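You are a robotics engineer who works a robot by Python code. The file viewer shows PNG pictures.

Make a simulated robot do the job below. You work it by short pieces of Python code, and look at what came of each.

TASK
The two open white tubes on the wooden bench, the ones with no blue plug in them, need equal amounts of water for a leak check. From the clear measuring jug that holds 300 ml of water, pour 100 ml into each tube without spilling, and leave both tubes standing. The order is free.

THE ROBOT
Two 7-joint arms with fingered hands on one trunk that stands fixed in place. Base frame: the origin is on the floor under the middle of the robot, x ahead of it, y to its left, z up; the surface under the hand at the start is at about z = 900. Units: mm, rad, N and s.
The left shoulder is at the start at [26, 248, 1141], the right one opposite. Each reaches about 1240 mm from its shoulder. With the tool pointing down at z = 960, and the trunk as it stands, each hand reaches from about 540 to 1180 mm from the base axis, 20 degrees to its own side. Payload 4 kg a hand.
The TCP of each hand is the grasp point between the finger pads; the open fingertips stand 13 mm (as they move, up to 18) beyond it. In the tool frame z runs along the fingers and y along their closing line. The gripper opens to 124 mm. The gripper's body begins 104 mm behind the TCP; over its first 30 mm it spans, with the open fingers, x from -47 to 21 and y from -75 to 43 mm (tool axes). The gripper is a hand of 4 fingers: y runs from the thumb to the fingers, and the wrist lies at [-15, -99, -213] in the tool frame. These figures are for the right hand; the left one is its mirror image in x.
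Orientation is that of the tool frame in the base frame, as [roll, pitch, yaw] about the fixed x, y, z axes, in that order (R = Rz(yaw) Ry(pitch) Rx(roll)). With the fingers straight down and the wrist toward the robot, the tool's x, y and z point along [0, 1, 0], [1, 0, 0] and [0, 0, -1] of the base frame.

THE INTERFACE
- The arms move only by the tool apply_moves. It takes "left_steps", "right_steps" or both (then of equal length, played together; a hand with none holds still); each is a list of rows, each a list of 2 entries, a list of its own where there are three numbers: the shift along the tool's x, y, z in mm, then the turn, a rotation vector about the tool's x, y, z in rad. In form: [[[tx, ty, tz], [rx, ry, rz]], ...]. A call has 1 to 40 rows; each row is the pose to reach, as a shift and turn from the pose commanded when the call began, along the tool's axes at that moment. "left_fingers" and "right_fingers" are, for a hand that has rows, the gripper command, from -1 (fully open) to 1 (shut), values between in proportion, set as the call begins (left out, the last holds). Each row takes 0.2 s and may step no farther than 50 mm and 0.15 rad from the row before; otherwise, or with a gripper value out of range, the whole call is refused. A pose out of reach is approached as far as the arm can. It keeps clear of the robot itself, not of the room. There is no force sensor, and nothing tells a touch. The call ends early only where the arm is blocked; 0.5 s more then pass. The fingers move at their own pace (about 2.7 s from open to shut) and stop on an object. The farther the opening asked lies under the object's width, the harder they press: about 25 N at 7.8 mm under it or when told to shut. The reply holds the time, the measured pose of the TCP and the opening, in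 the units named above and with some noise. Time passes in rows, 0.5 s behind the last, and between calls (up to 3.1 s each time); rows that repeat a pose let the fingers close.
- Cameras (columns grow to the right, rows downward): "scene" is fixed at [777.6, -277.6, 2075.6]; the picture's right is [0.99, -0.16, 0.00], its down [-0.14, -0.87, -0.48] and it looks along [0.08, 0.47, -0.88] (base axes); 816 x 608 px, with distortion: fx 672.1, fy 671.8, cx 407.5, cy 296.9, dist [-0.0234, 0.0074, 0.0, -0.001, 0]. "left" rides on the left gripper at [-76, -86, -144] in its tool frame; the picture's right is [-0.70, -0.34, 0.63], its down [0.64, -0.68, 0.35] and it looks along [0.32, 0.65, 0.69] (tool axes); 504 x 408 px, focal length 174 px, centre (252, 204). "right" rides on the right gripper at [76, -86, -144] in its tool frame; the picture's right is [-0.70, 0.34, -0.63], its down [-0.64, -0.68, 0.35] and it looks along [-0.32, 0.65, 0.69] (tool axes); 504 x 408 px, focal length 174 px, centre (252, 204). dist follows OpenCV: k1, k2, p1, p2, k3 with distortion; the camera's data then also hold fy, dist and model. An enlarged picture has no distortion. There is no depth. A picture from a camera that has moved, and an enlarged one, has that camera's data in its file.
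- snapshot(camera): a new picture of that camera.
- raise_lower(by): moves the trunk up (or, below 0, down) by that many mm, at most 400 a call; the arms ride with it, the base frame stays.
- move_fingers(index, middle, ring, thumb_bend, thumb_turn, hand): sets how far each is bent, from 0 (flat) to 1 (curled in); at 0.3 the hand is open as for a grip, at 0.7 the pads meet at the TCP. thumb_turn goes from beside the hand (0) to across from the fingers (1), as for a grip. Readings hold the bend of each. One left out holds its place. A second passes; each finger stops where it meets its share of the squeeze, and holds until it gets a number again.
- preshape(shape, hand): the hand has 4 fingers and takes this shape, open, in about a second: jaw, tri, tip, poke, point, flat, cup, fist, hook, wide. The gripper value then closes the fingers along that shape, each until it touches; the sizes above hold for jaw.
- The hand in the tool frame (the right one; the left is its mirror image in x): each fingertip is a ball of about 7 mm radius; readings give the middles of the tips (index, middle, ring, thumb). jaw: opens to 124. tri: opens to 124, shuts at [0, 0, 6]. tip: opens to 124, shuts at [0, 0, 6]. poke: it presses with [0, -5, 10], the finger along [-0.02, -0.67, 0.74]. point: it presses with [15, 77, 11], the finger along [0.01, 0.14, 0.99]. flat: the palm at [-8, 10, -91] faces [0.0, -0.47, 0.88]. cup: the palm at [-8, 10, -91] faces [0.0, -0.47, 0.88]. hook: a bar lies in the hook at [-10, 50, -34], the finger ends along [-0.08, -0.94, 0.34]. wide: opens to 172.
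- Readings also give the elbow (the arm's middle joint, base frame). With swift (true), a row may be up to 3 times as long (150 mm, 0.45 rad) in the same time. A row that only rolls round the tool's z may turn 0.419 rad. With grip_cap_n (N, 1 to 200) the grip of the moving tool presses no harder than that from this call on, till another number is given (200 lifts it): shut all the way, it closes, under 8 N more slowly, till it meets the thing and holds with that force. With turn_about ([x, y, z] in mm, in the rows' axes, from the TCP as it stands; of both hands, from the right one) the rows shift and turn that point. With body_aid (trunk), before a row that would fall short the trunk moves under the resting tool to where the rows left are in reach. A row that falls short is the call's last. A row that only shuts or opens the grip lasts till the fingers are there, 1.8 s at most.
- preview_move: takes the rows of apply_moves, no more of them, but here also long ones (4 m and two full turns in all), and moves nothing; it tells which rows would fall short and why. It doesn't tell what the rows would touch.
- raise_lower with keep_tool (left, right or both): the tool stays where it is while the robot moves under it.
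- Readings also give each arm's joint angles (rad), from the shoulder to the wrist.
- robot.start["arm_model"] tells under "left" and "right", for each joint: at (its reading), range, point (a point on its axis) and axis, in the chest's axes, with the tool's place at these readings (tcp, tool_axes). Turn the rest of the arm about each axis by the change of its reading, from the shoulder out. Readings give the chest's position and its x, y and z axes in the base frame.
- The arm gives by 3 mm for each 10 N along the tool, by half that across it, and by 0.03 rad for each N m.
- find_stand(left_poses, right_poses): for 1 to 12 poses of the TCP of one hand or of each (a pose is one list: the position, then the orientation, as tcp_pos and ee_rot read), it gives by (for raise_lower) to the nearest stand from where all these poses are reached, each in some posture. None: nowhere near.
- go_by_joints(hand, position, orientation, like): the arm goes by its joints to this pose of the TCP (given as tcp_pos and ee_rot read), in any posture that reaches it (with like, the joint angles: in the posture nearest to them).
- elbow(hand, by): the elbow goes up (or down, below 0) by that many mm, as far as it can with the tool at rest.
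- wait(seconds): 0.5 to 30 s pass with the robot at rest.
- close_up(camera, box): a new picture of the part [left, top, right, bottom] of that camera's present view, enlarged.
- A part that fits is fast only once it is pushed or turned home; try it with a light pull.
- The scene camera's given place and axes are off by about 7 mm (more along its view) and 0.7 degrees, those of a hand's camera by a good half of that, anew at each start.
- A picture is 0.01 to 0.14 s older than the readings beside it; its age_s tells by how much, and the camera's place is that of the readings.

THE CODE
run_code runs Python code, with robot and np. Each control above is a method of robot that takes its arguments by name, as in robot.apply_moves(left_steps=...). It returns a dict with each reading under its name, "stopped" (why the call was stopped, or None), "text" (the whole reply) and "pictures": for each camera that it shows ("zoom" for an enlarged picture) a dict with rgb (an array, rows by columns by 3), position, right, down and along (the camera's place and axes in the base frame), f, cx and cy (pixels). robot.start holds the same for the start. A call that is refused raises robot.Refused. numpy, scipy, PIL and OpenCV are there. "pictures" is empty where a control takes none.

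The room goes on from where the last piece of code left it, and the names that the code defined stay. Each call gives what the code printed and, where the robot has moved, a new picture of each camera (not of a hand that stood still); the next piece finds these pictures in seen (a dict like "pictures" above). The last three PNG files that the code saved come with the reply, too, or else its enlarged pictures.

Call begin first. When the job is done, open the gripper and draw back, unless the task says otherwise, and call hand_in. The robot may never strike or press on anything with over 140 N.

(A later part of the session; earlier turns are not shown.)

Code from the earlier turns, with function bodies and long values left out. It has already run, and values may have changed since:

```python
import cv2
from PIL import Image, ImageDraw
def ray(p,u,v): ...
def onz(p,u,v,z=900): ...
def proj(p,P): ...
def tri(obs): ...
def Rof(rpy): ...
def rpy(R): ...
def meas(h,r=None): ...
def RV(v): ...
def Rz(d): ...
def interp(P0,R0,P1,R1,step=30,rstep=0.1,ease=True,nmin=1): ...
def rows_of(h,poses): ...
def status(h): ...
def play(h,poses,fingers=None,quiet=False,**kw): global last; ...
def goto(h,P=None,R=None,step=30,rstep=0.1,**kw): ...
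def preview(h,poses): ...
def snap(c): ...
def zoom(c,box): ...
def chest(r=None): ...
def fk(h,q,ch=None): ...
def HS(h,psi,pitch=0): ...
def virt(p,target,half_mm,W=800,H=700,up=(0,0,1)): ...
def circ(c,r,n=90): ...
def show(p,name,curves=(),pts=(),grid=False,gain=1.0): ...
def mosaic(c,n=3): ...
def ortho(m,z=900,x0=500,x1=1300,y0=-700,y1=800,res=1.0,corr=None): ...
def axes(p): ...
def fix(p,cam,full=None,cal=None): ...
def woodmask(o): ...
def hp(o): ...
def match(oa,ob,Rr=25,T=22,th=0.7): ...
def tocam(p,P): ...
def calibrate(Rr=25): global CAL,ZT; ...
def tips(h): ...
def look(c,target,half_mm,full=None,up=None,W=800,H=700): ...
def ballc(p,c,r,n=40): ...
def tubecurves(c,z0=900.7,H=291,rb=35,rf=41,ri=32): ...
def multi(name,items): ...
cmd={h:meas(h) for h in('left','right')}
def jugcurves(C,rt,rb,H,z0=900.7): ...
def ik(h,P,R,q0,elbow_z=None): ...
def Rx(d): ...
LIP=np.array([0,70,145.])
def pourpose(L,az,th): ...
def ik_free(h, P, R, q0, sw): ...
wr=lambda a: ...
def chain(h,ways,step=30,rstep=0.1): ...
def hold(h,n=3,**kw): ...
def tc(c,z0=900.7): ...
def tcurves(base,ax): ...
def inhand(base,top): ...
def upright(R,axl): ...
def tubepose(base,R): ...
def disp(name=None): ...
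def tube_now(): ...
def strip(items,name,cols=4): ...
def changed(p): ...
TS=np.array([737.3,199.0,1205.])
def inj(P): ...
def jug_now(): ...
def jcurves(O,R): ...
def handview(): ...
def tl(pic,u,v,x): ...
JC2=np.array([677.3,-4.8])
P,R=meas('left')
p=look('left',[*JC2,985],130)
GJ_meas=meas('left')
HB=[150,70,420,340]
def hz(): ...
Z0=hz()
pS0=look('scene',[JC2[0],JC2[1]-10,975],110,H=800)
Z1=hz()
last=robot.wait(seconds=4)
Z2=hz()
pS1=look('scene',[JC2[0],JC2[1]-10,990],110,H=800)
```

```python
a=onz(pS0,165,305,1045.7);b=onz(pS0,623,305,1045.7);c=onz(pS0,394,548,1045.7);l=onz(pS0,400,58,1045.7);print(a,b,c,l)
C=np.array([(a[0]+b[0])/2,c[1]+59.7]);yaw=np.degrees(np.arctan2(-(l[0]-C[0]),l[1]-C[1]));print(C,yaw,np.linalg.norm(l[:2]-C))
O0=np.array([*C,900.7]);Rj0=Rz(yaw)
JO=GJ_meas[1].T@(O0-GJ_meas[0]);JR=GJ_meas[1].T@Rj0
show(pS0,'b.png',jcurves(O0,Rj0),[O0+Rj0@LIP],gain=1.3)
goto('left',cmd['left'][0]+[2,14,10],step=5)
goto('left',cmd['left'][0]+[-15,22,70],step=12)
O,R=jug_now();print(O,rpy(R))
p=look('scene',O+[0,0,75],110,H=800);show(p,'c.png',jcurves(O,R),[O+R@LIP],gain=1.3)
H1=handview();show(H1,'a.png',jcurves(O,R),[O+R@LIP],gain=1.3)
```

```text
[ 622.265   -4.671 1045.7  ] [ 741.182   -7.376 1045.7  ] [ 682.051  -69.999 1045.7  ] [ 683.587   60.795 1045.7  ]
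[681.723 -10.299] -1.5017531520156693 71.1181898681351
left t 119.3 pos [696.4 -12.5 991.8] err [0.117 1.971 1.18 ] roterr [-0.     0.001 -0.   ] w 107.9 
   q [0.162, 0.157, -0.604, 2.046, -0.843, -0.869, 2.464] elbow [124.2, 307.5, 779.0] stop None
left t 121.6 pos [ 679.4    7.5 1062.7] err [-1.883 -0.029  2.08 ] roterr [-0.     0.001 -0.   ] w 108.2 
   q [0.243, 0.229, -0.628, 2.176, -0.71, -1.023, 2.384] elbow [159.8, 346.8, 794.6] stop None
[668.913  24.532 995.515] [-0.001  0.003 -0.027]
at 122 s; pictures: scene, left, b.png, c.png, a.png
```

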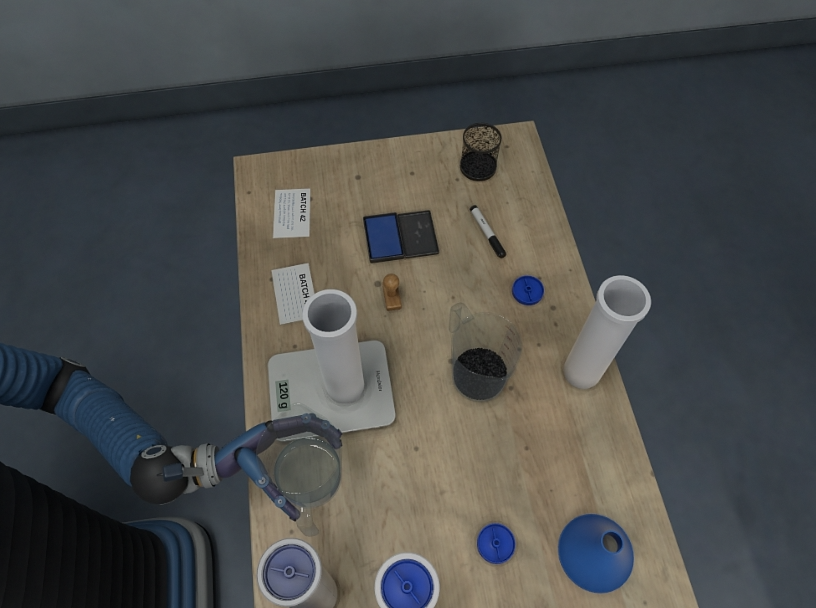

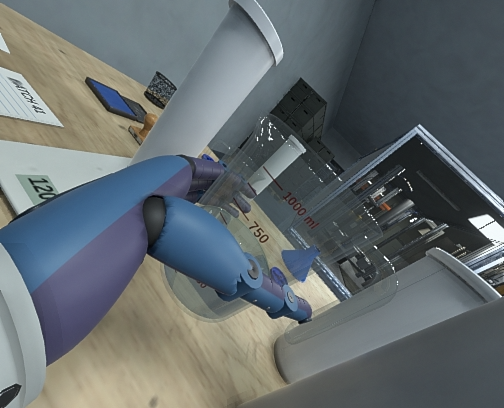

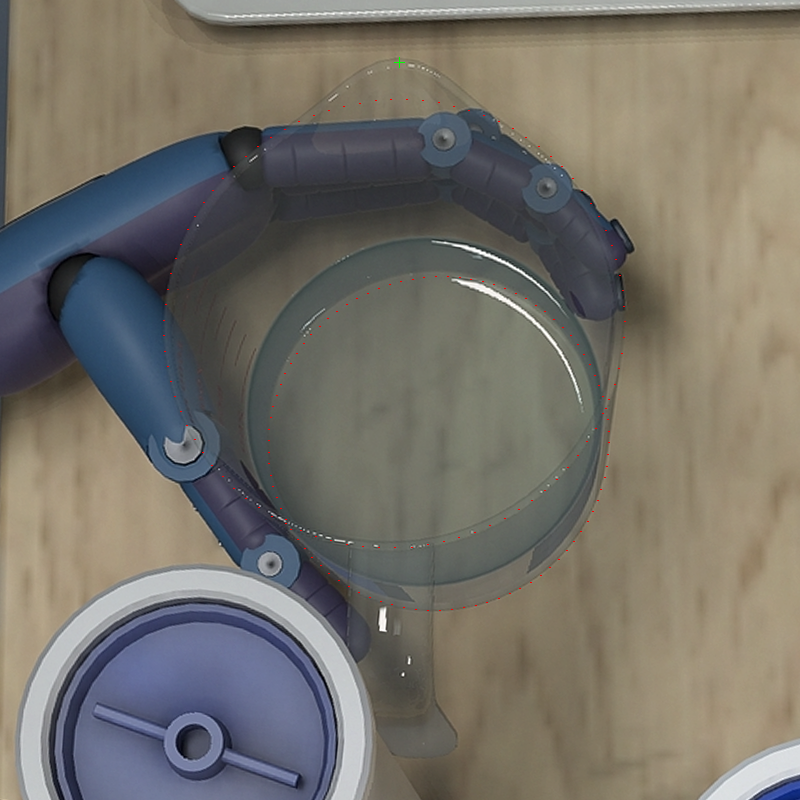

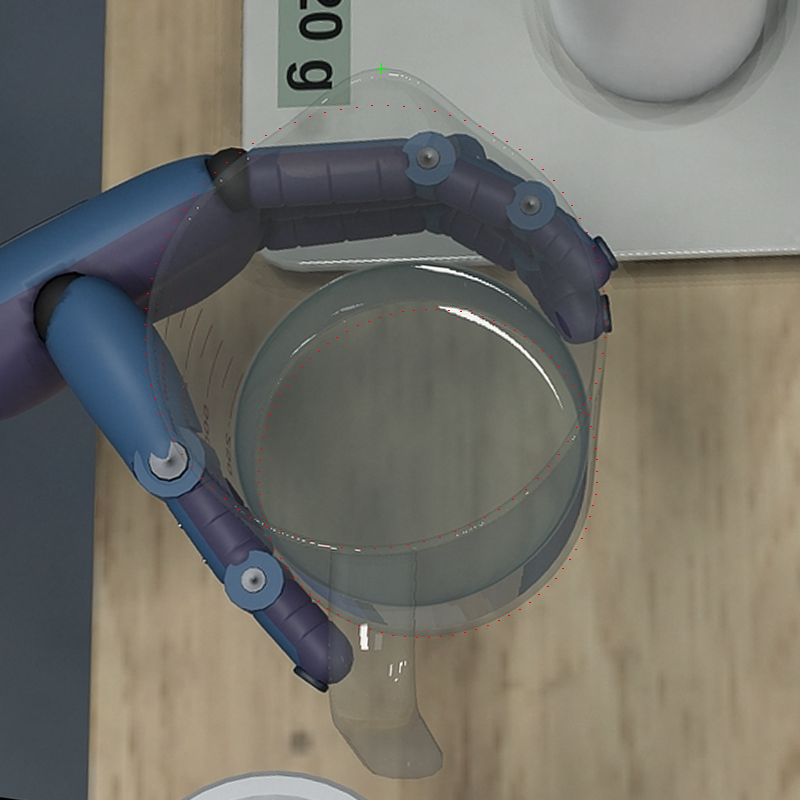

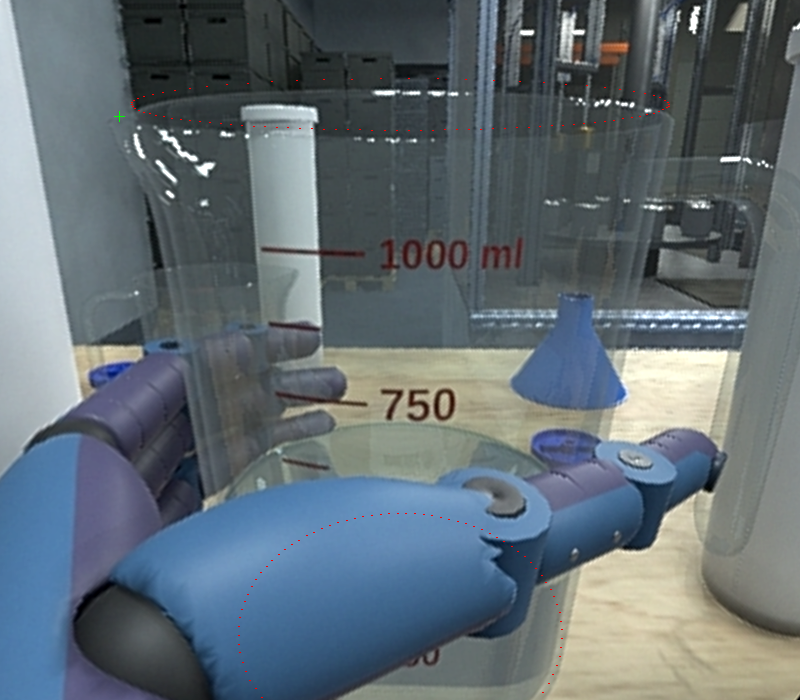

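```python
def jugpose(O,Rj):
    R=Rj@JR.T;return np.array(O,float)-R@JO,R
def lippose(L,az,th):
    Rj=Rz(az)@Rx(-th);return jugpose(np.array(L,float)-Rj@LIP,Rj)
ways=[jugpose([640,50,1090],Rz(-15)),jugpose([592,120,1130],Rz(-55)),jugpose([580,199,1135],Rz(-90))]
r=preview('left',ways+[lippose([680,199,1260],-90,45),lippose([729,199,1223],-90,58),lippose([729,199,1223],-90,84)])
if 'every row' in r['text']:
    play('left',chain('left',ways,step=18,rstep=0.07))
    O,R=jug_now();print(O,rpy(R));H2=handview();show(H2,'a.png',jcurves(O,R),[O+R@LIP],gain=1.3)
```

```text
left hand would fall short: row 4, 5, 6 (row 4: joint 3, 7 at its end (1 is at the shoulder); short by 23.0 mm and 0.279 rad; another posture of the arm reaches the last pose; with body_aid the robot looks for a place from which the rows are in reach)
left fingertips at the last pose, as now bent (base frame): [[653.0, 149.0, 1250.0], [635.0, 151.0, 1257.0], [620.0, 154.0, 1251.0], [634.0, 219.0, 1356.0]]
at 122 s; pictures: scene
```

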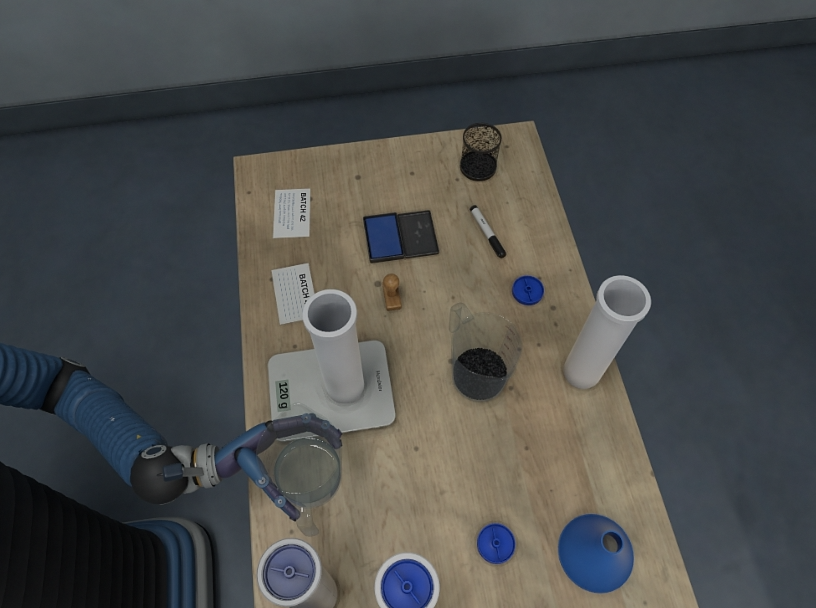

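```python
tail=[lippose([680,199,1260],-90,45),lippose([729,199,1223],-90,58),lippose([729,199,1223],-90,84)]
variants={
 'low':[jugpose([630,50,1000],Rz(-20)),jugpose([595,110,1000],Rz(-55)),jugpose([580,199,1010],Rz(-90)),jugpose([580,199,1135],Rz(-90))],
 'high':[jugpose([670,25,1220],Rz(0)),jugpose([680,50,1220],Rz(-90)),jugpose([580,199,1220],Rz(-90))],
 'early':[jugpose([660,40,1060],Rz(-20)),jugpose([660,45,1080],Rz(-90)),jugpose([590,110,1100],Rz(-90)),jugpose([580,199,1135],Rz(-90))],
}
for k,w in variants.items():
    print(k);preview('left',w+tail)
```

```text
low
left hand would fall short: row 5, 6, 7 (row 5: joint 3, 7 at its end (1 is at the shoulder); short by 24.0 mm and 0.279 rad; another posture of the arm reaches the last pose; with body_aid the robot looks for a place from which the rows are in reach)
left fingertips at the last pose, as now bent (base frame): [[653.0, 149.0, 1250.0], [635.0, 151.0, 1257.0], [620.0, 154.0, 1251.0], [634.0, 219.0, 1356.0]]
high
every row is in reach
left fingertips at the last pose, as now bent (base frame): [[653.0, 149.0, 1250.0], [635.0, 151.0, 1257.0], [620.0, 154.0, 1251.0], [634.0, 219.0, 1356.0]]
early
left hand would fall short: row 5, 6, 7 (row 5: joint 3, 7 at its end (1 is at the shoulder); short by 24.0 mm and 0.297 rad; another posture of the arm reaches the last pose; with body_aid the robot looks for a place from which the rows are in reach)
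left fingertips at the last pose, as now bent (base frame): [[653.0, 149.0, 1250.0], [635.0, 151.0, 1257.0], [620.0, 154.0, 1251.0], [634.0, 219.0, 1356.0]]
at 122 s; pictures: scene
```

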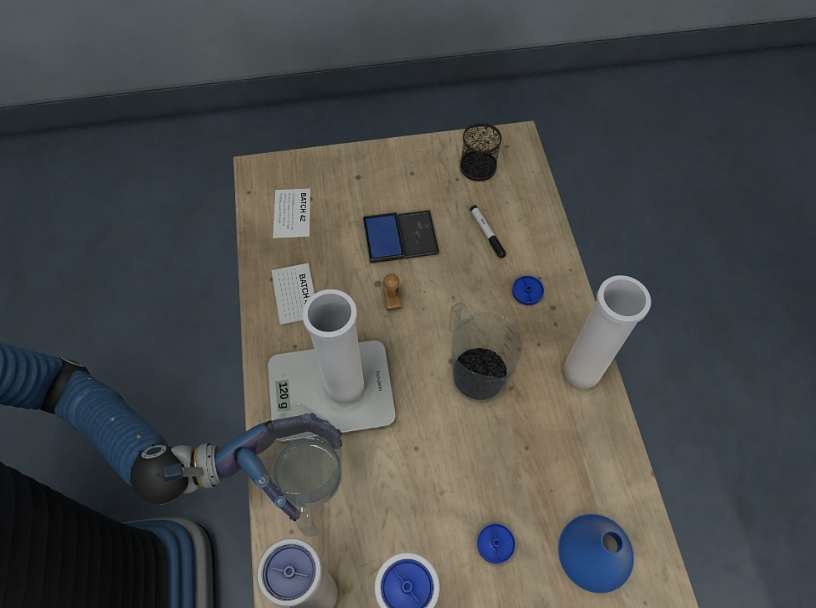

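```python
ways=[jugpose([665,30,1240],Rz(0)),jugpose([665,55,1245],Rz(-45)),jugpose([650,70,1245],Rz(-90)),jugpose([580,199,1240],Rz(-90))]
tail=[lippose([670,199,1300],-90,45),lippose([729,199,1223],-90,58),lippose([729,199,1223],-90,84)]
for i,w in enumerate(ways):
    r=preview('left',ways[i:]+tail)
    if 'every row' not in r['text']: break
    play('left',chain('left',[w],step=20,rstep=0.06))
O,R=jug_now();print(O,rpy(R));H2=handview();show(H2,'a.png',jcurves(O,R),[O+R@LIP],gain=1.3)
```

```text
every row is in reach
left fingertips at the last pose, as now bent (base frame): [[653.0, 149.0, 1250.0], [635.0, 151.0, 1257.0], [620.0, 154.0, 1251.0], [634.0, 219.0, 1356.0]]
left t 125.9 pos [ 672.3   14.4 1307.2] err [-3.421  1.226  0.   ] roterr [ 0.003 -0.002 -0.   ] w 107.7 
   q [0.728, 0.239, -0.665, 2.321, -0.4, -1.538, 2.215] elbow [369.2, 347.7, 924.8] stop None
every row is in reach
left fingertips at the last pose, as now bent (base frame): [[653.0, 149.0, 1250.0], [636.0, 151.0, 1257.0], [621.0, 154.0, 1251.0], [635.0, 219.0, 1356.0]]
left t 130.4 pos [ 658.3   36.  1312.5] err [-2.384  0.479  0.3  ] roterr [0.003 0.007 0.005] w 108.4 
   q [0.747, 0.635, -0.506, 2.241, 0.682, -0.815, 1.988] elbow [323.4, 544.2, 991.0] stop None
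every row is in reach
left fingertips at the last pose, as now bent (base frame): [[653.0, 149.0, 1250.0], [636.0, 150.0, 1257.0], [620.0, 153.0, 1250.0], [635.0, 219.0, 1356.0]]
left t 134.6 pos [ 631.    58.5 1313.1] err [-2.174 -0.779  0.9  ] roterr [0.004 0.002 0.002] w 108.9 
   q [0.871, 0.658, -0.539, 1.878, 2.11, -0.918, 0.824] elbow [353.4, 551.3, 1037.1] stop None
every row is in reach
left fingertips at the last pose, as now bent (base frame): [[653.0, 149.0, 1250.0], [636.0, 150.0, 1257.0], [620.0, 153.0, 1250.0], [635.0, 219.0, 1356.0]]
left t 137.9 pos [ 562.7  189.6 1308.7] err [-0.474  1.321  1.5  ] roterr [0.003 0.001 0.002] w 107.7 
   q [0.667, 0.864, -0.312, 1.991, 2.302, -1.007, 0.744] elbow [251.3, 639.0, 1034.3] stop None
[ 579.451  200.58  1241.523] [-0.001  0.003 -1.568]
at 138 s; pictures: scene, left, a.png
```

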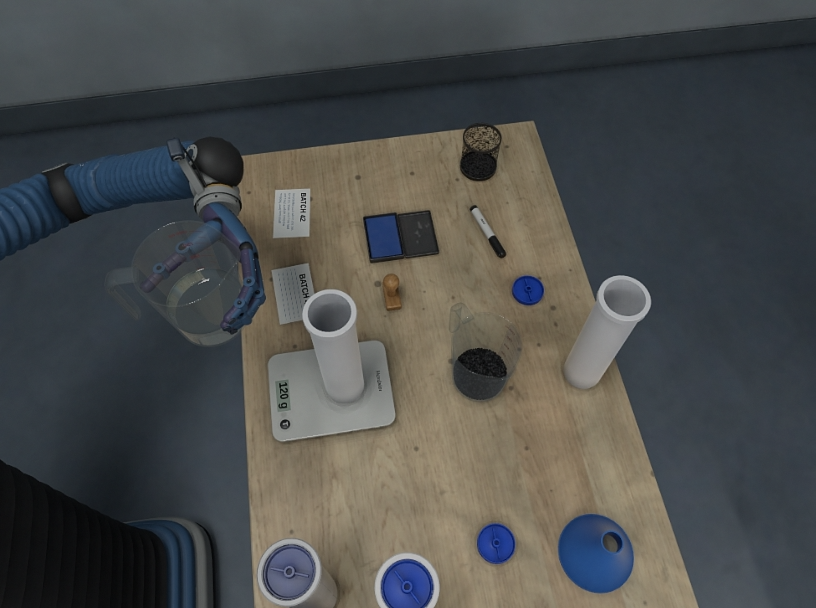

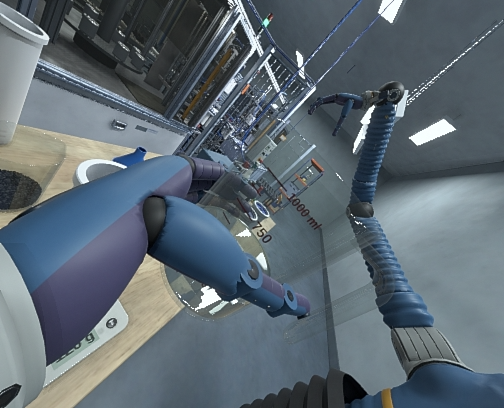

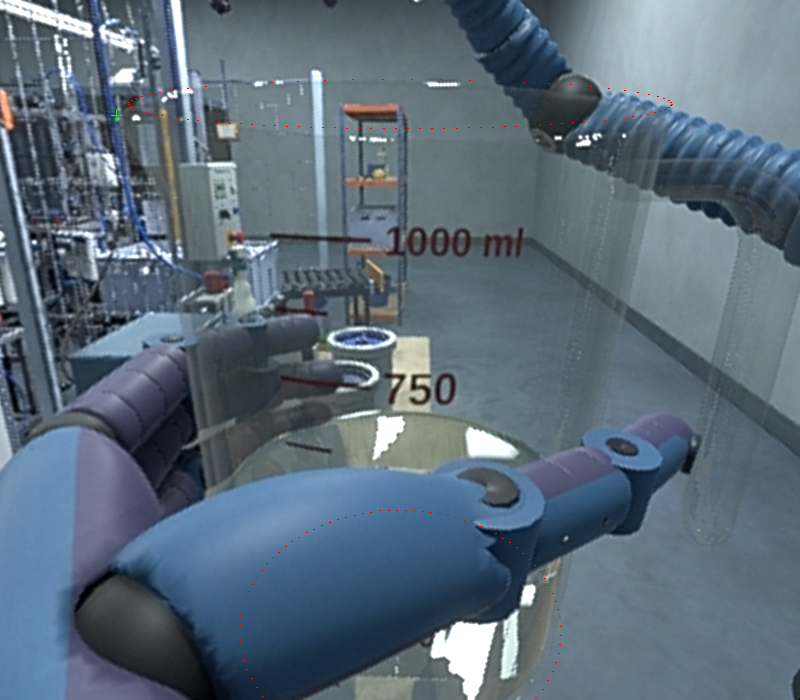

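```python
Zs=[Z2,hz()]
def lip_path(L0,th0,L1,th1,n,az=-90):
    out=[]
    for i in range(1,n+1):
        t=i/n;t=t*t*(3-2*t);out.append(lippose(np.array(L0)*(1-t)+np.array(L1)*t,az,th0+(th1-th0)*t))
    return out
L0=np.array([650,199,1385.]);L1=np.array([660,199,1330.]);L2=np.array([680,199,1290.])
play('left',lip_path(L0,0,L1,25,14));Zs.append(hz());print(last['left_fingertips'])
play('left',lip_path(L1,25,L2,45,14));Zs.append(hz());print(last['left_fingertips'])
def grid(Zs,name,cols=2,s=1.5):
    ims=[cv2.resize(z['rgb'],None,fx=s,fy=s,interpolation=cv2.INTER_CUBIC) for z in Zs]
    while len(ims)%cols: ims.append(np.zeros_like(ims[0]))
    Image.fromarray(np.vstack([np.hstack(ims[i:i+cols]) for i in range(0,len(ims),cols)])).save(name)
grid(Zs,'a.png')
O,R=jug_now();print(O+R@LIP,rpy(R))
p=look('scene',O+R@[0,20,110],130);show(p,'b.png',jcurves(O,R)+tc(TS[:2],918.6)[:2],[O+R@LIP],gain=1.3)
```

```text
left t 141.0 pos [ 547.7  189.2 1296.1] err [-0.73   0.921 -0.083] roterr [-0.001  0.003  0.004] w 107.7 
   q [0.623, 0.976, -0.382, 2.053, 2.391, -0.93, 1.072] elbow [214.3, 670.1, 1058.0] stop None
[[-7.7, 65.8, 2.2], [9.9, 59.4, 6.1], [25.4, 61.1, 2.7], [1.2, -58.8, 4.2]]
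left t 144.2 pos [ 561.4  188.4 1297.3] err [-2.192  0.121  0.918] roterr [ 0.003 -0.002 -0.004] w 107.9 
   q [0.67, 1.021, -0.468, 2.04, 2.447, -0.92, 1.358] elbow [213.3, 682.9, 1080.3] stop None
[[-6.7, 65.6, 2.5], [9.9, 59.4, 6.1], [26.6, 60.8, 1.8], [0.3, -60.3, 4.0]]
[ 677.862  198.706 1291.235] [-0.783  0.003 -1.574]
at 144 s; pictures: scene, left, a.png, b.png
```

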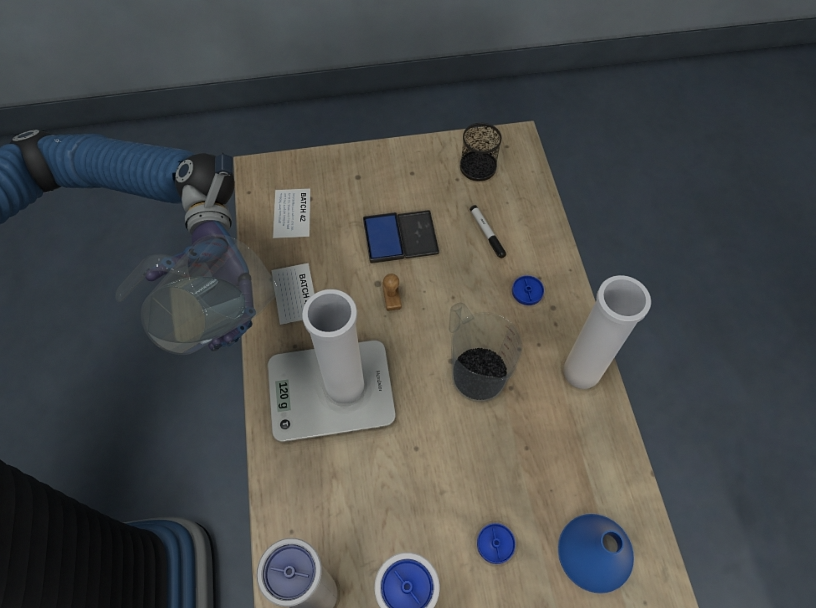

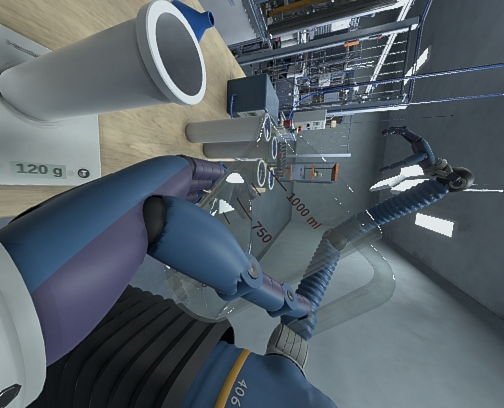

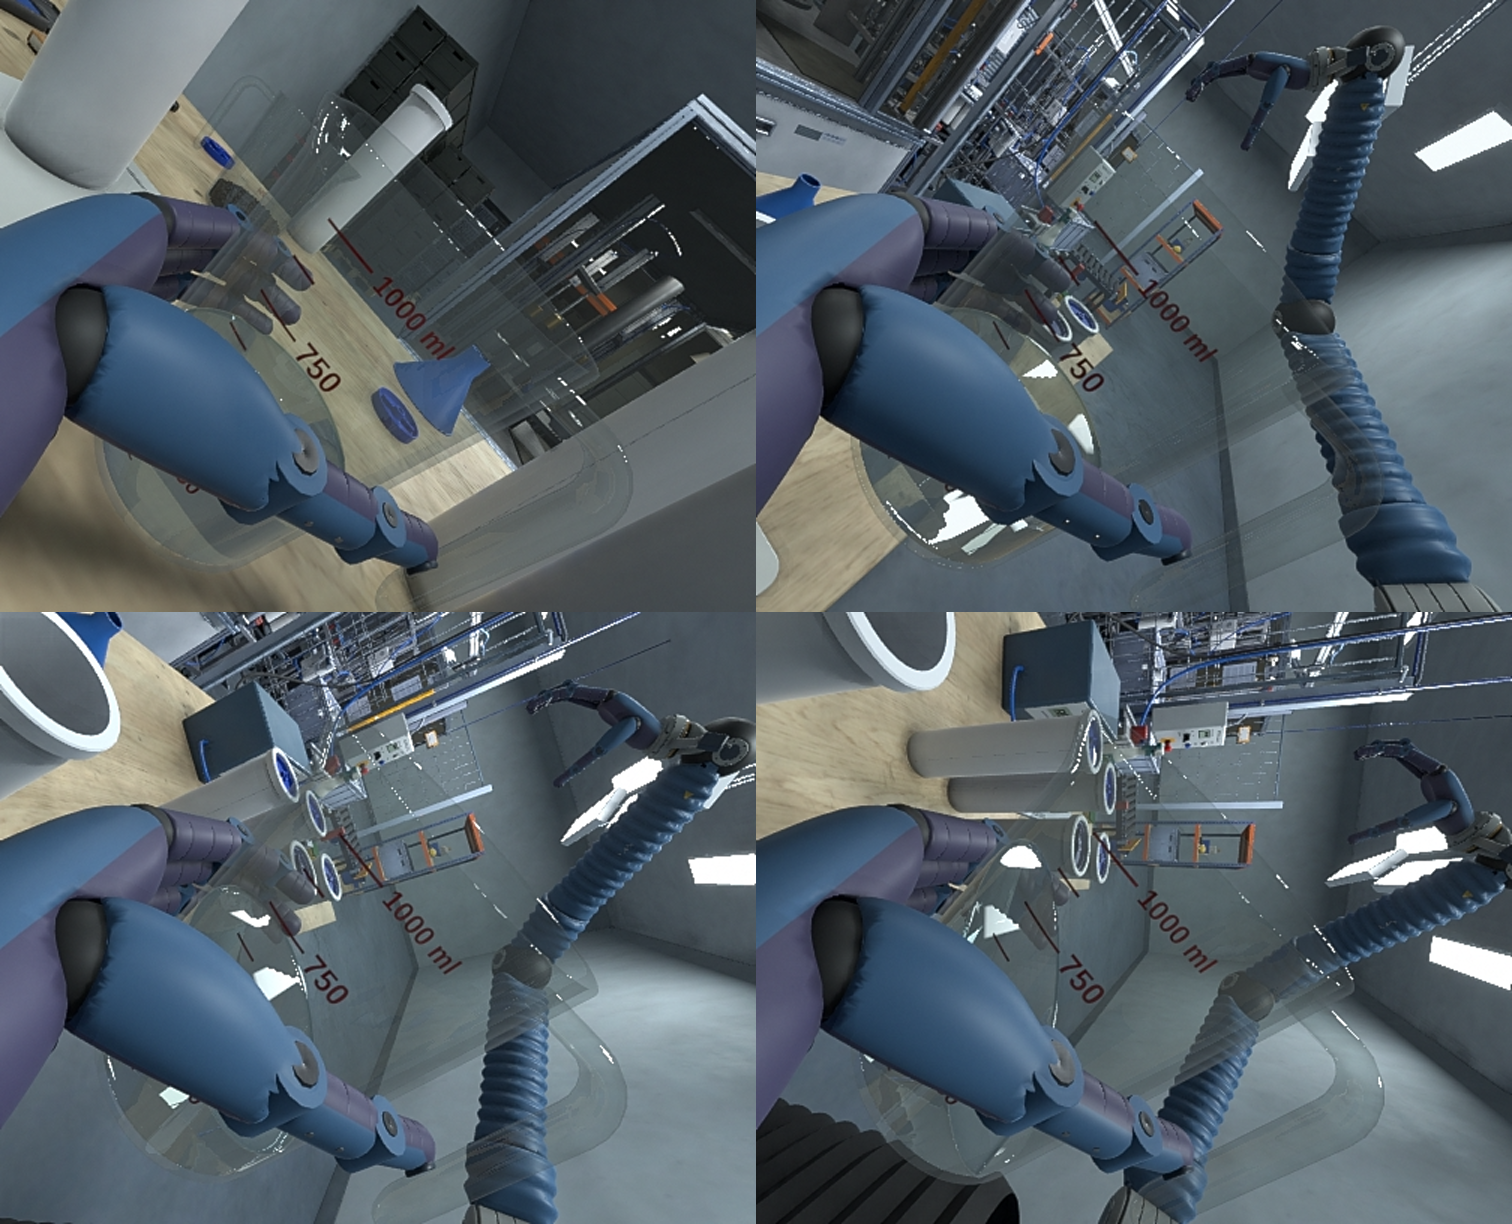

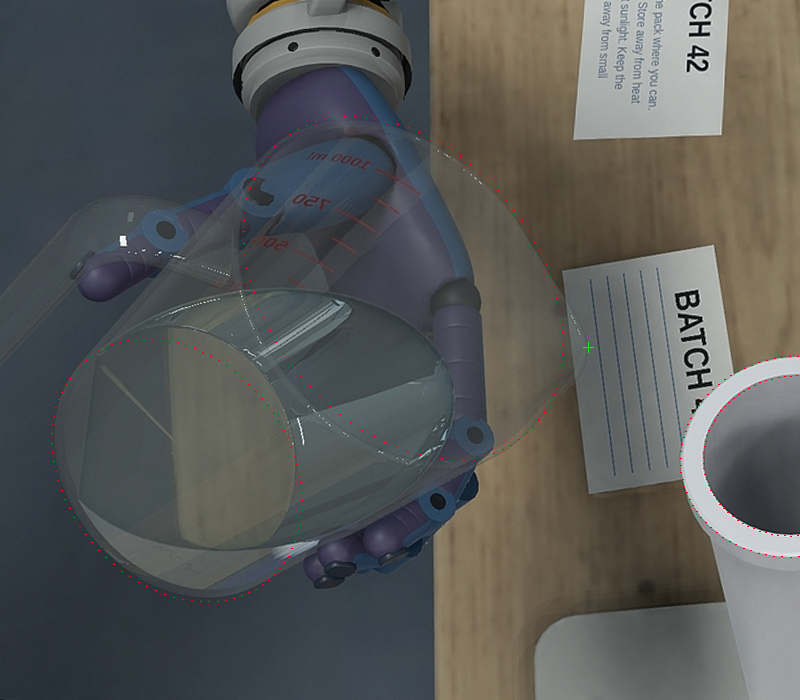

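```python
JR=JR@Rz(-2.5)
g=np.mgrid[-60:60:1.,-60:72:1.,2.5:145:1.].reshape(3,-1).T
ins=np.hypot(g[:,0],g[:,1])<48.2+9.7*g[:,2]/145;g=g[ins]
def vol(th,lr=68.5):
    t=np.radians(th);z=g[:,2]*np.cos(t)-g[:,1]*np.sin(t);return (z<145*np.cos(t)-lr*np.sin(t)).sum()/1000
print([(t,round(vol(t)),round(vol(t,58))) for t in range(48,82,2)])
```

```text
[(48, 557, 662), (50, 511, 622), (52, 463, 580), (54, 414, 535), (56, 366, 488), (58, 320, 441), (60, 276, 395), (62, 234, 351), (64, 196, 308), (66, 159, 267), (68, 126, 228), (70, 96, 192), (72, 69, 158), (74, 46, 125), (76, 27, 96), (78, 12, 69), (80, 3, 45)]
at 144 s; pictures: none, as the robot has not moved
```

```python
LP=np.array([TS[0]-7,TS[1],TS[2]+21])
play('left',lip_path(L2,45,LP+[-8,0,22],51,14))
O,R=jug_now();print(O+R@LIP,np.degrees(rpy(R)))
play('left',lip_path(LP+[-8,0,22],51,LP,53,9));TH=53
def views(n1='a.png',n2='b.png',over=True):
    O,R=jug_now();L=O+R@LIP;print('lip',L,'tilt',np.degrees(np.arccos(R[2,2])))
    pl=look('left',TS+[-15,0,10],80);ps=look('scene',TS+[-40,0,10],100)
    cu=(jcurves(O,R)+tc(TS[:2],918.6)[:2]) if over else []
    show(pl,n1,cu,[L] if over else [],gain=1.1);show(ps,n2,cu,[L] if over else [],gain=1.3)
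    return pl,ps
pl,ps=views()
```

```text
left t 147.2 pos [ 606.   189.2 1265.9] err [-1.501  1.645 -0.239] roterr [ 0.001  0.001 -0.002] w 107.9 
   q [0.712, 0.997, -0.545, 1.958, 2.409, -0.934, 1.422] elbow [227.1, 673.3, 1078.4] stop None
[ 720.802  200.462 1247.67 ] [-51.052   0.062 -90.101]
left t 149.3 pos [ 614.3  187.8 1249.2] err [-1.904  0.245  1.066] roterr [-0.001 -0.001 -0.003] w 109.1 
   q [0.698, 0.984, -0.557, 1.936, 2.409, -0.942, 1.422] elbow [230.9, 668.1, 1071.7] stop None
lip [ 728.448  198.916 1227.165] tilt 52.94190234040779
at 150 s; pictures: scene, left, a.png, b.png
```

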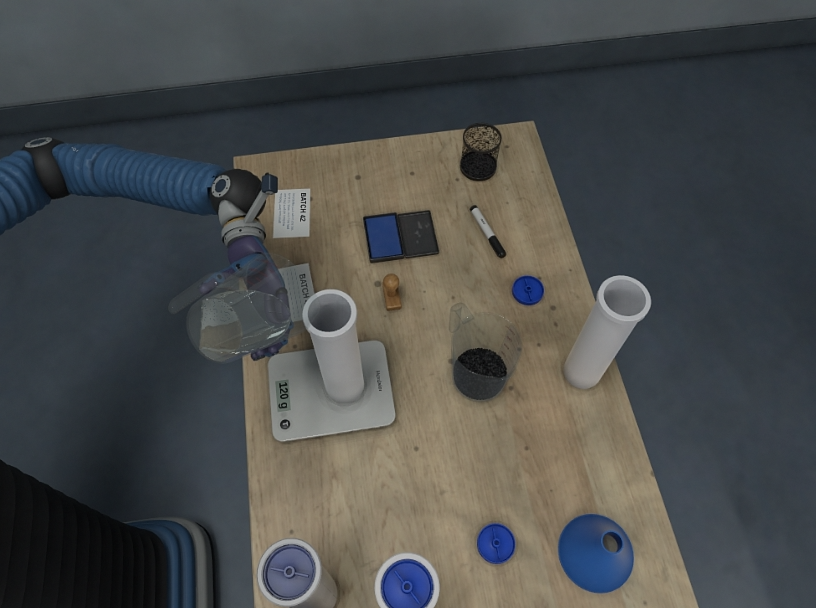

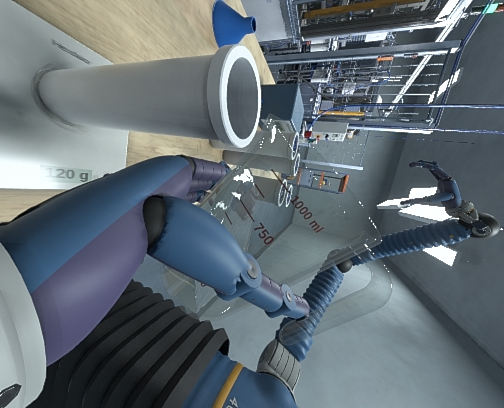

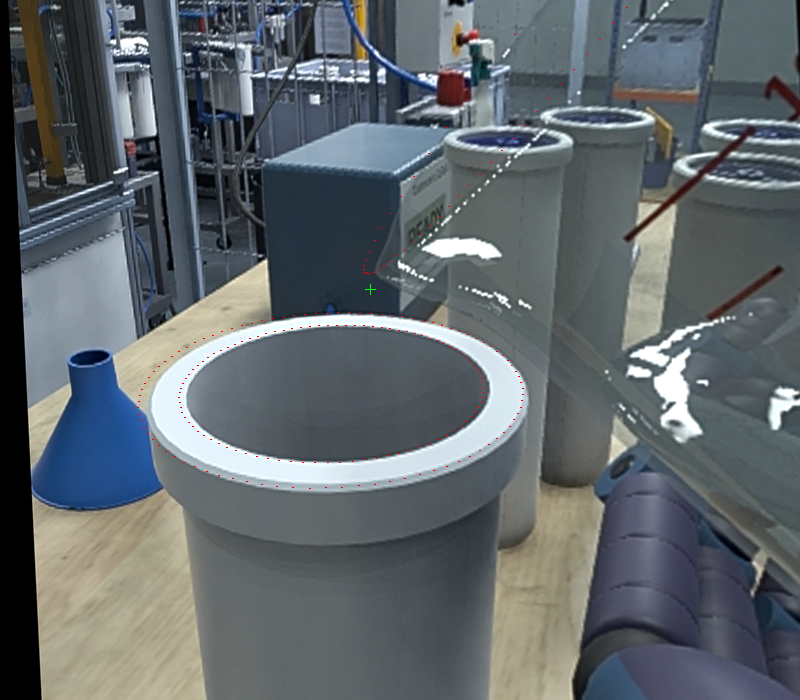

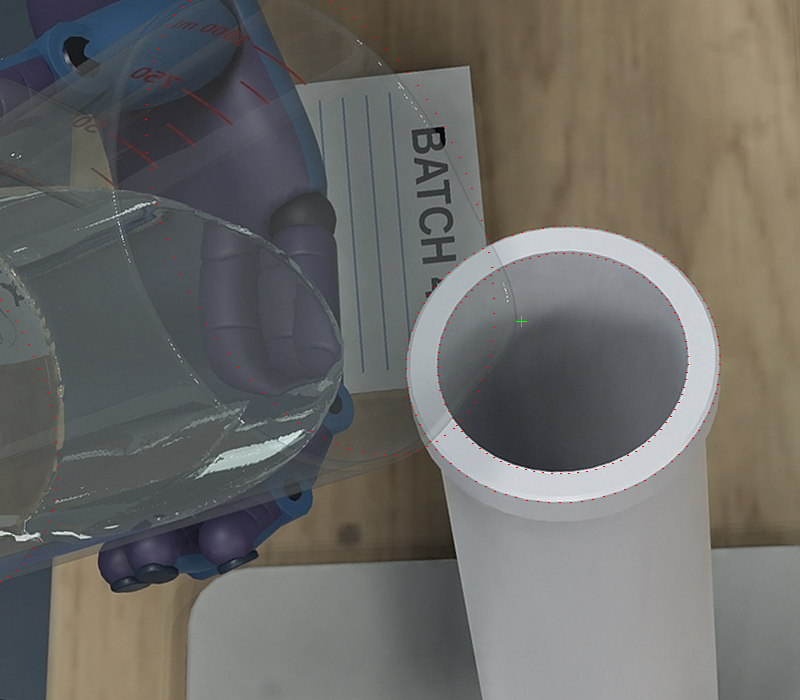

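```python
LPold=LP.copy();LP=np.array([733.5,200,1222.5])
play('left',lip_path(LPold,53,LP,55,8),quiet=True);TH=55
def gray(p): return cv2.cvtColor(p['rgb'],cv2.COLOR_RGB2GRAY)[40:110,60:240].astype(float)
DB=disp()
def diff(p,q): return 1-np.corrcoef(gray(p).ravel(),gray(q).ravel())[0,1]
def tilt(): return np.degrees(np.arccos(jug_now()[1][2,2]))
def tilt_to(th,n=4,extra=0):
    global TH
    play('left',lip_path(LP,TH,LP,th,n)+[lippose(LP,-90,th)]*extra,quiet=True);TH=th
items=[('55',DB)]
for th in(56,57,58,58.7,59.4,60):
    tilt_to(th,4,4);p=disp();items.append((f'{th} {tilt():.2f}',p));print(th,tilt(),diff(p,DB))
    if diff(p,DB)>0.02: break
strip(items,'c.png');pl,ps=views(over=False)
```

```text
56 55.9209798814461 0.000551245570151071
57 56.9520102139386 0.0005755086731633607
58 57.81245325970697 0.0006105495697749097
58.7 58.958363846453764 0.0006400843655159916
59.4 59.4737353510017 0.0006434731876451272
60 59.98953935994256 0.0006806400324138595
lip [ 731.617  199.921 1223.844] tilt 59.98953935994256
at 162 s; pictures: scene, left, c.png, a.png, b.png
```

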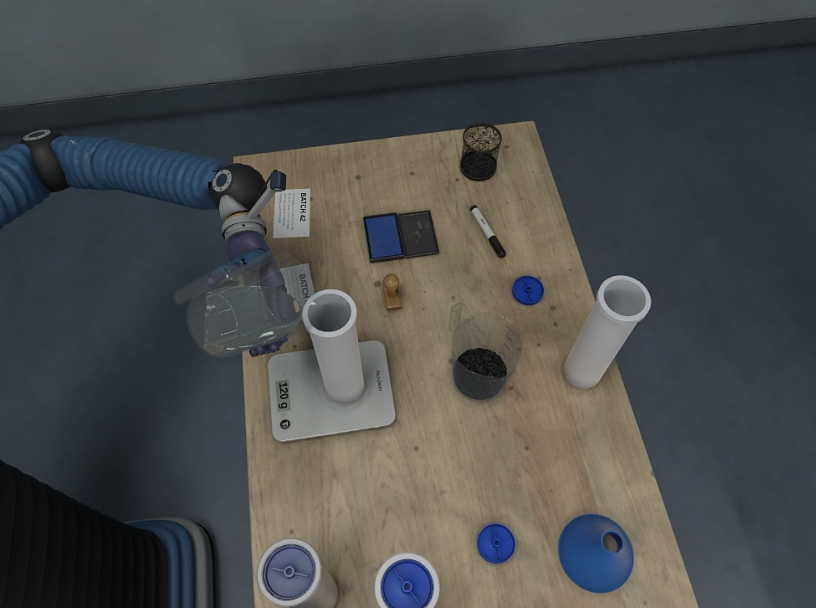

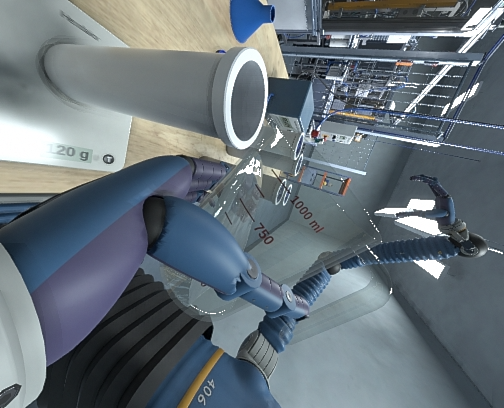

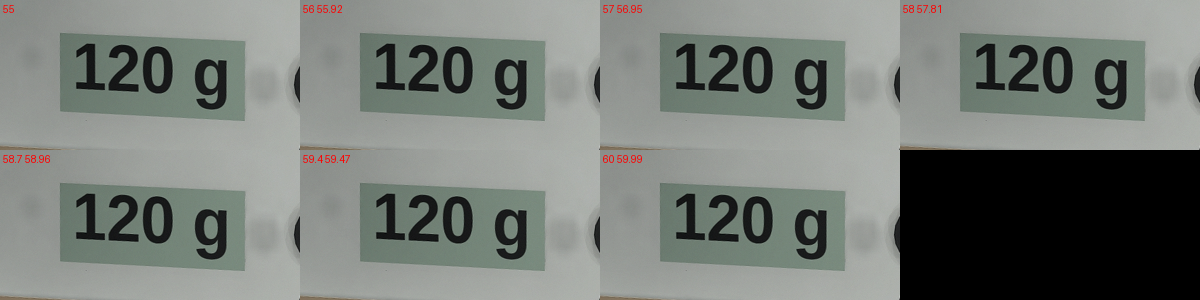

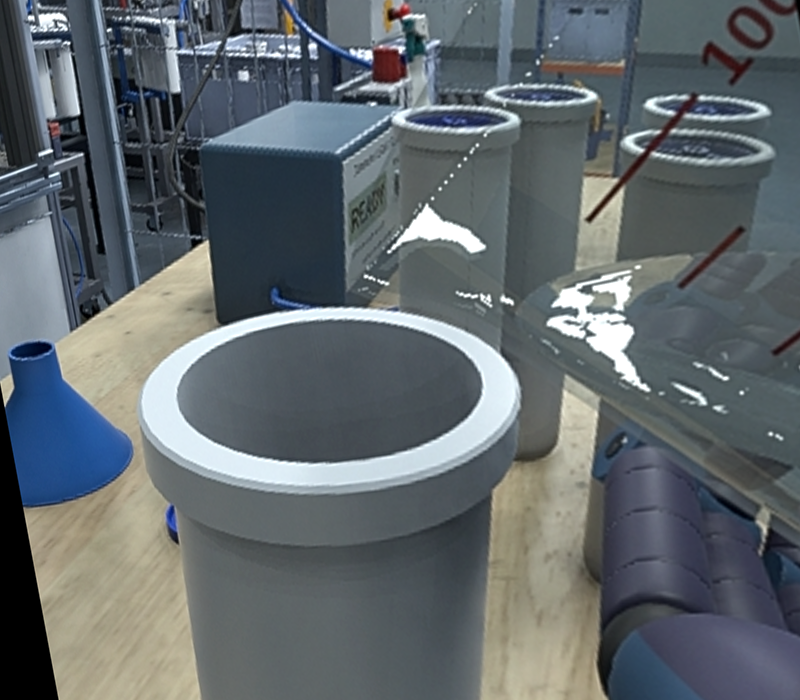

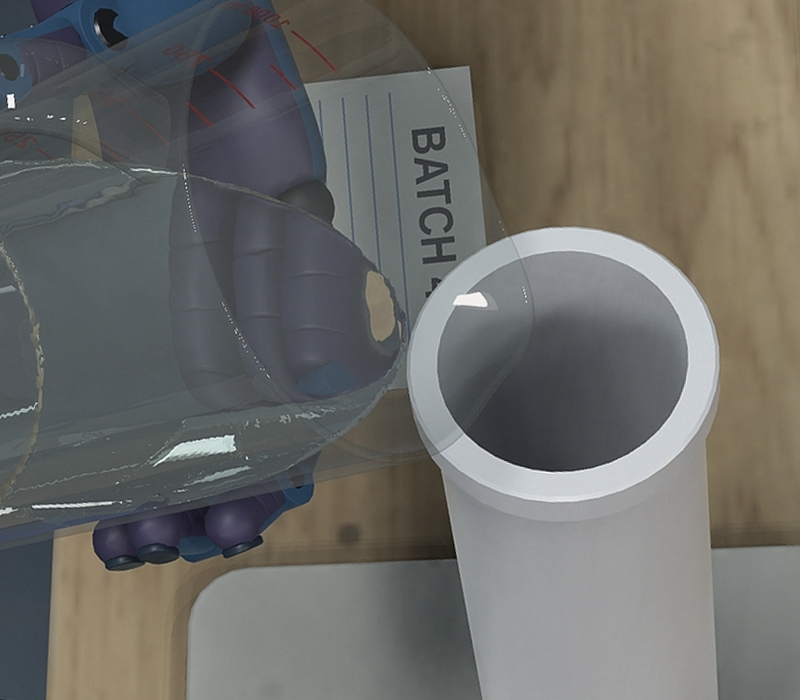

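```python
items=[]
for th in(60.5,61,61.5,62,62.5,63):
    tilt_to(th,3,5);p=disp();items.append((f'{th} {tilt():.2f}',p));print(th,tilt(),diff(p,DB))
    if diff(p,DB)>0.02: break
strip(items,'c.png');pl,ps=views(over=False)
```

```text
60.5 60.447759479177535 0.0006918525730832403
61 61.19274570425717 0.000749057710658807
61.5 61.6511100565384 0.0007809461816046248
62 62.28121687162757 0.000773552341272965
62.5 62.28121687162757 0.0007779134862782033
63 62.796732542086616 0.18640469674506321
lip [ 731.503  200.699 1224.751] tilt 62.796732542086616
at 173 s; pictures: scene, left, c.png, a.png, b.png
```

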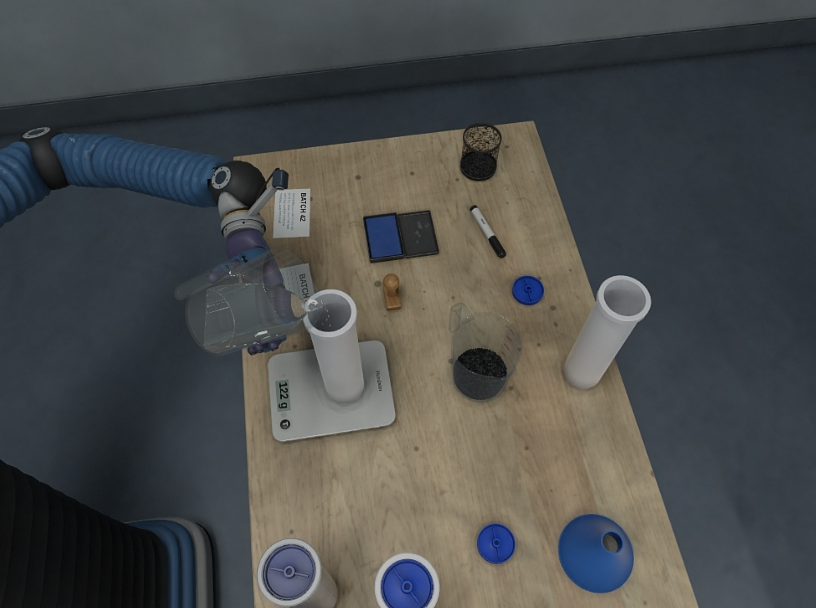

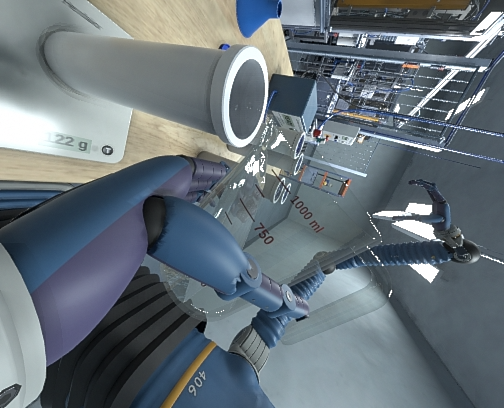

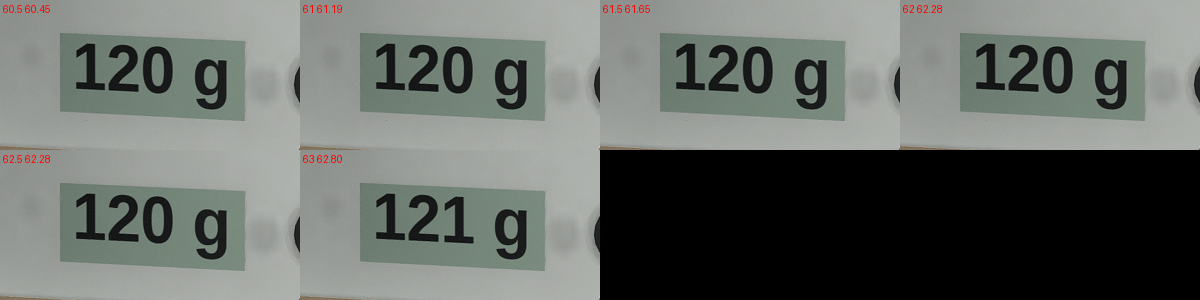

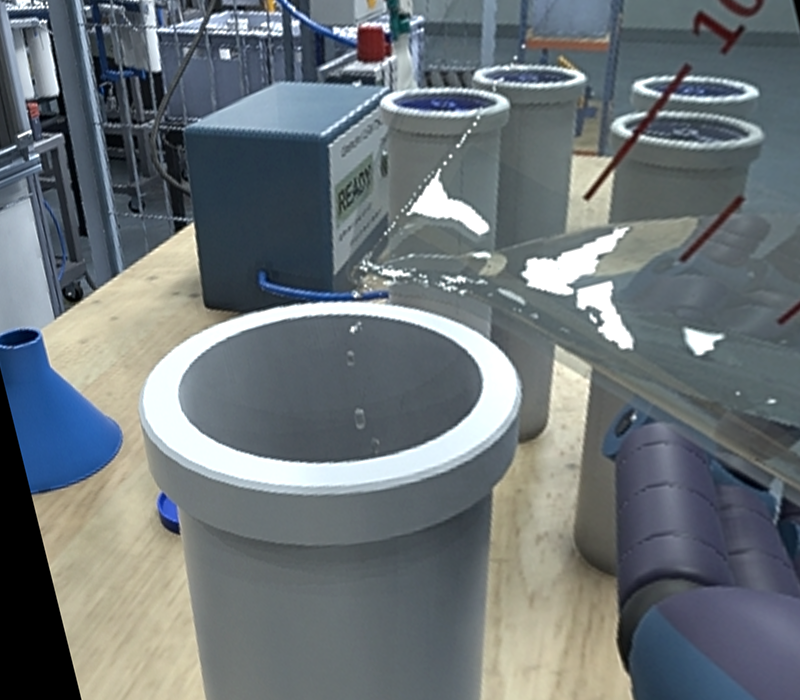

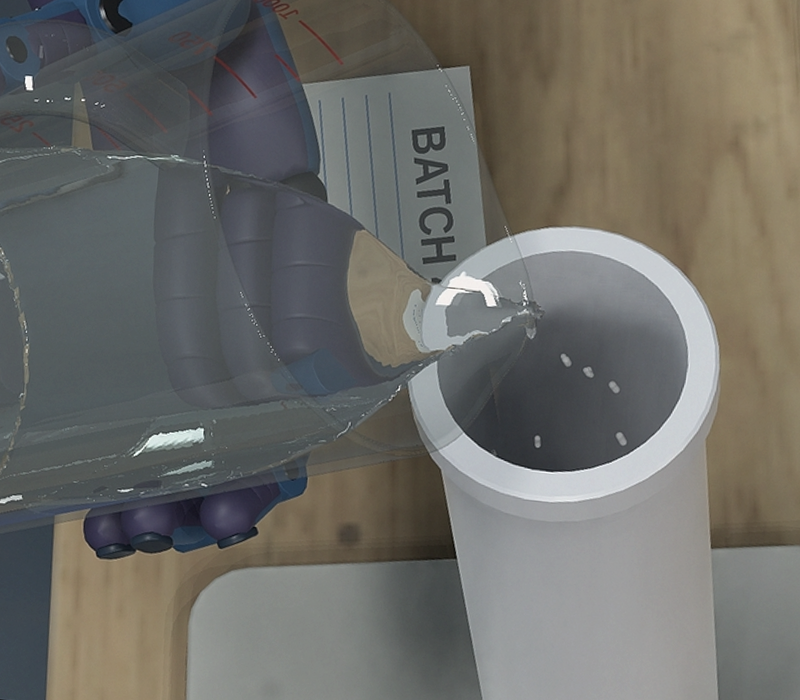

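```python
LOG=[]
def rec(items,lab=''):
    p=disp();items.append((f'{lab} th{TH} t{last["time_s"]}',p));LOG.append(p)
def waitrec(items,n,dt=1.0):
    global last
    for i in range(n):
        last=robot.wait(seconds=dt);rec(items)
items=[];rec(items)
tilt_to(64.5,8);rec(items)
pl,ps=views(over=False)
waitrec(items,6)
strip(items,'c.png')
```

```text
lip [ 731.585  200.263 1223.316] tilt 64.45830357375004
at 188 s; pictures: scene, a.png, b.png, c.png
```

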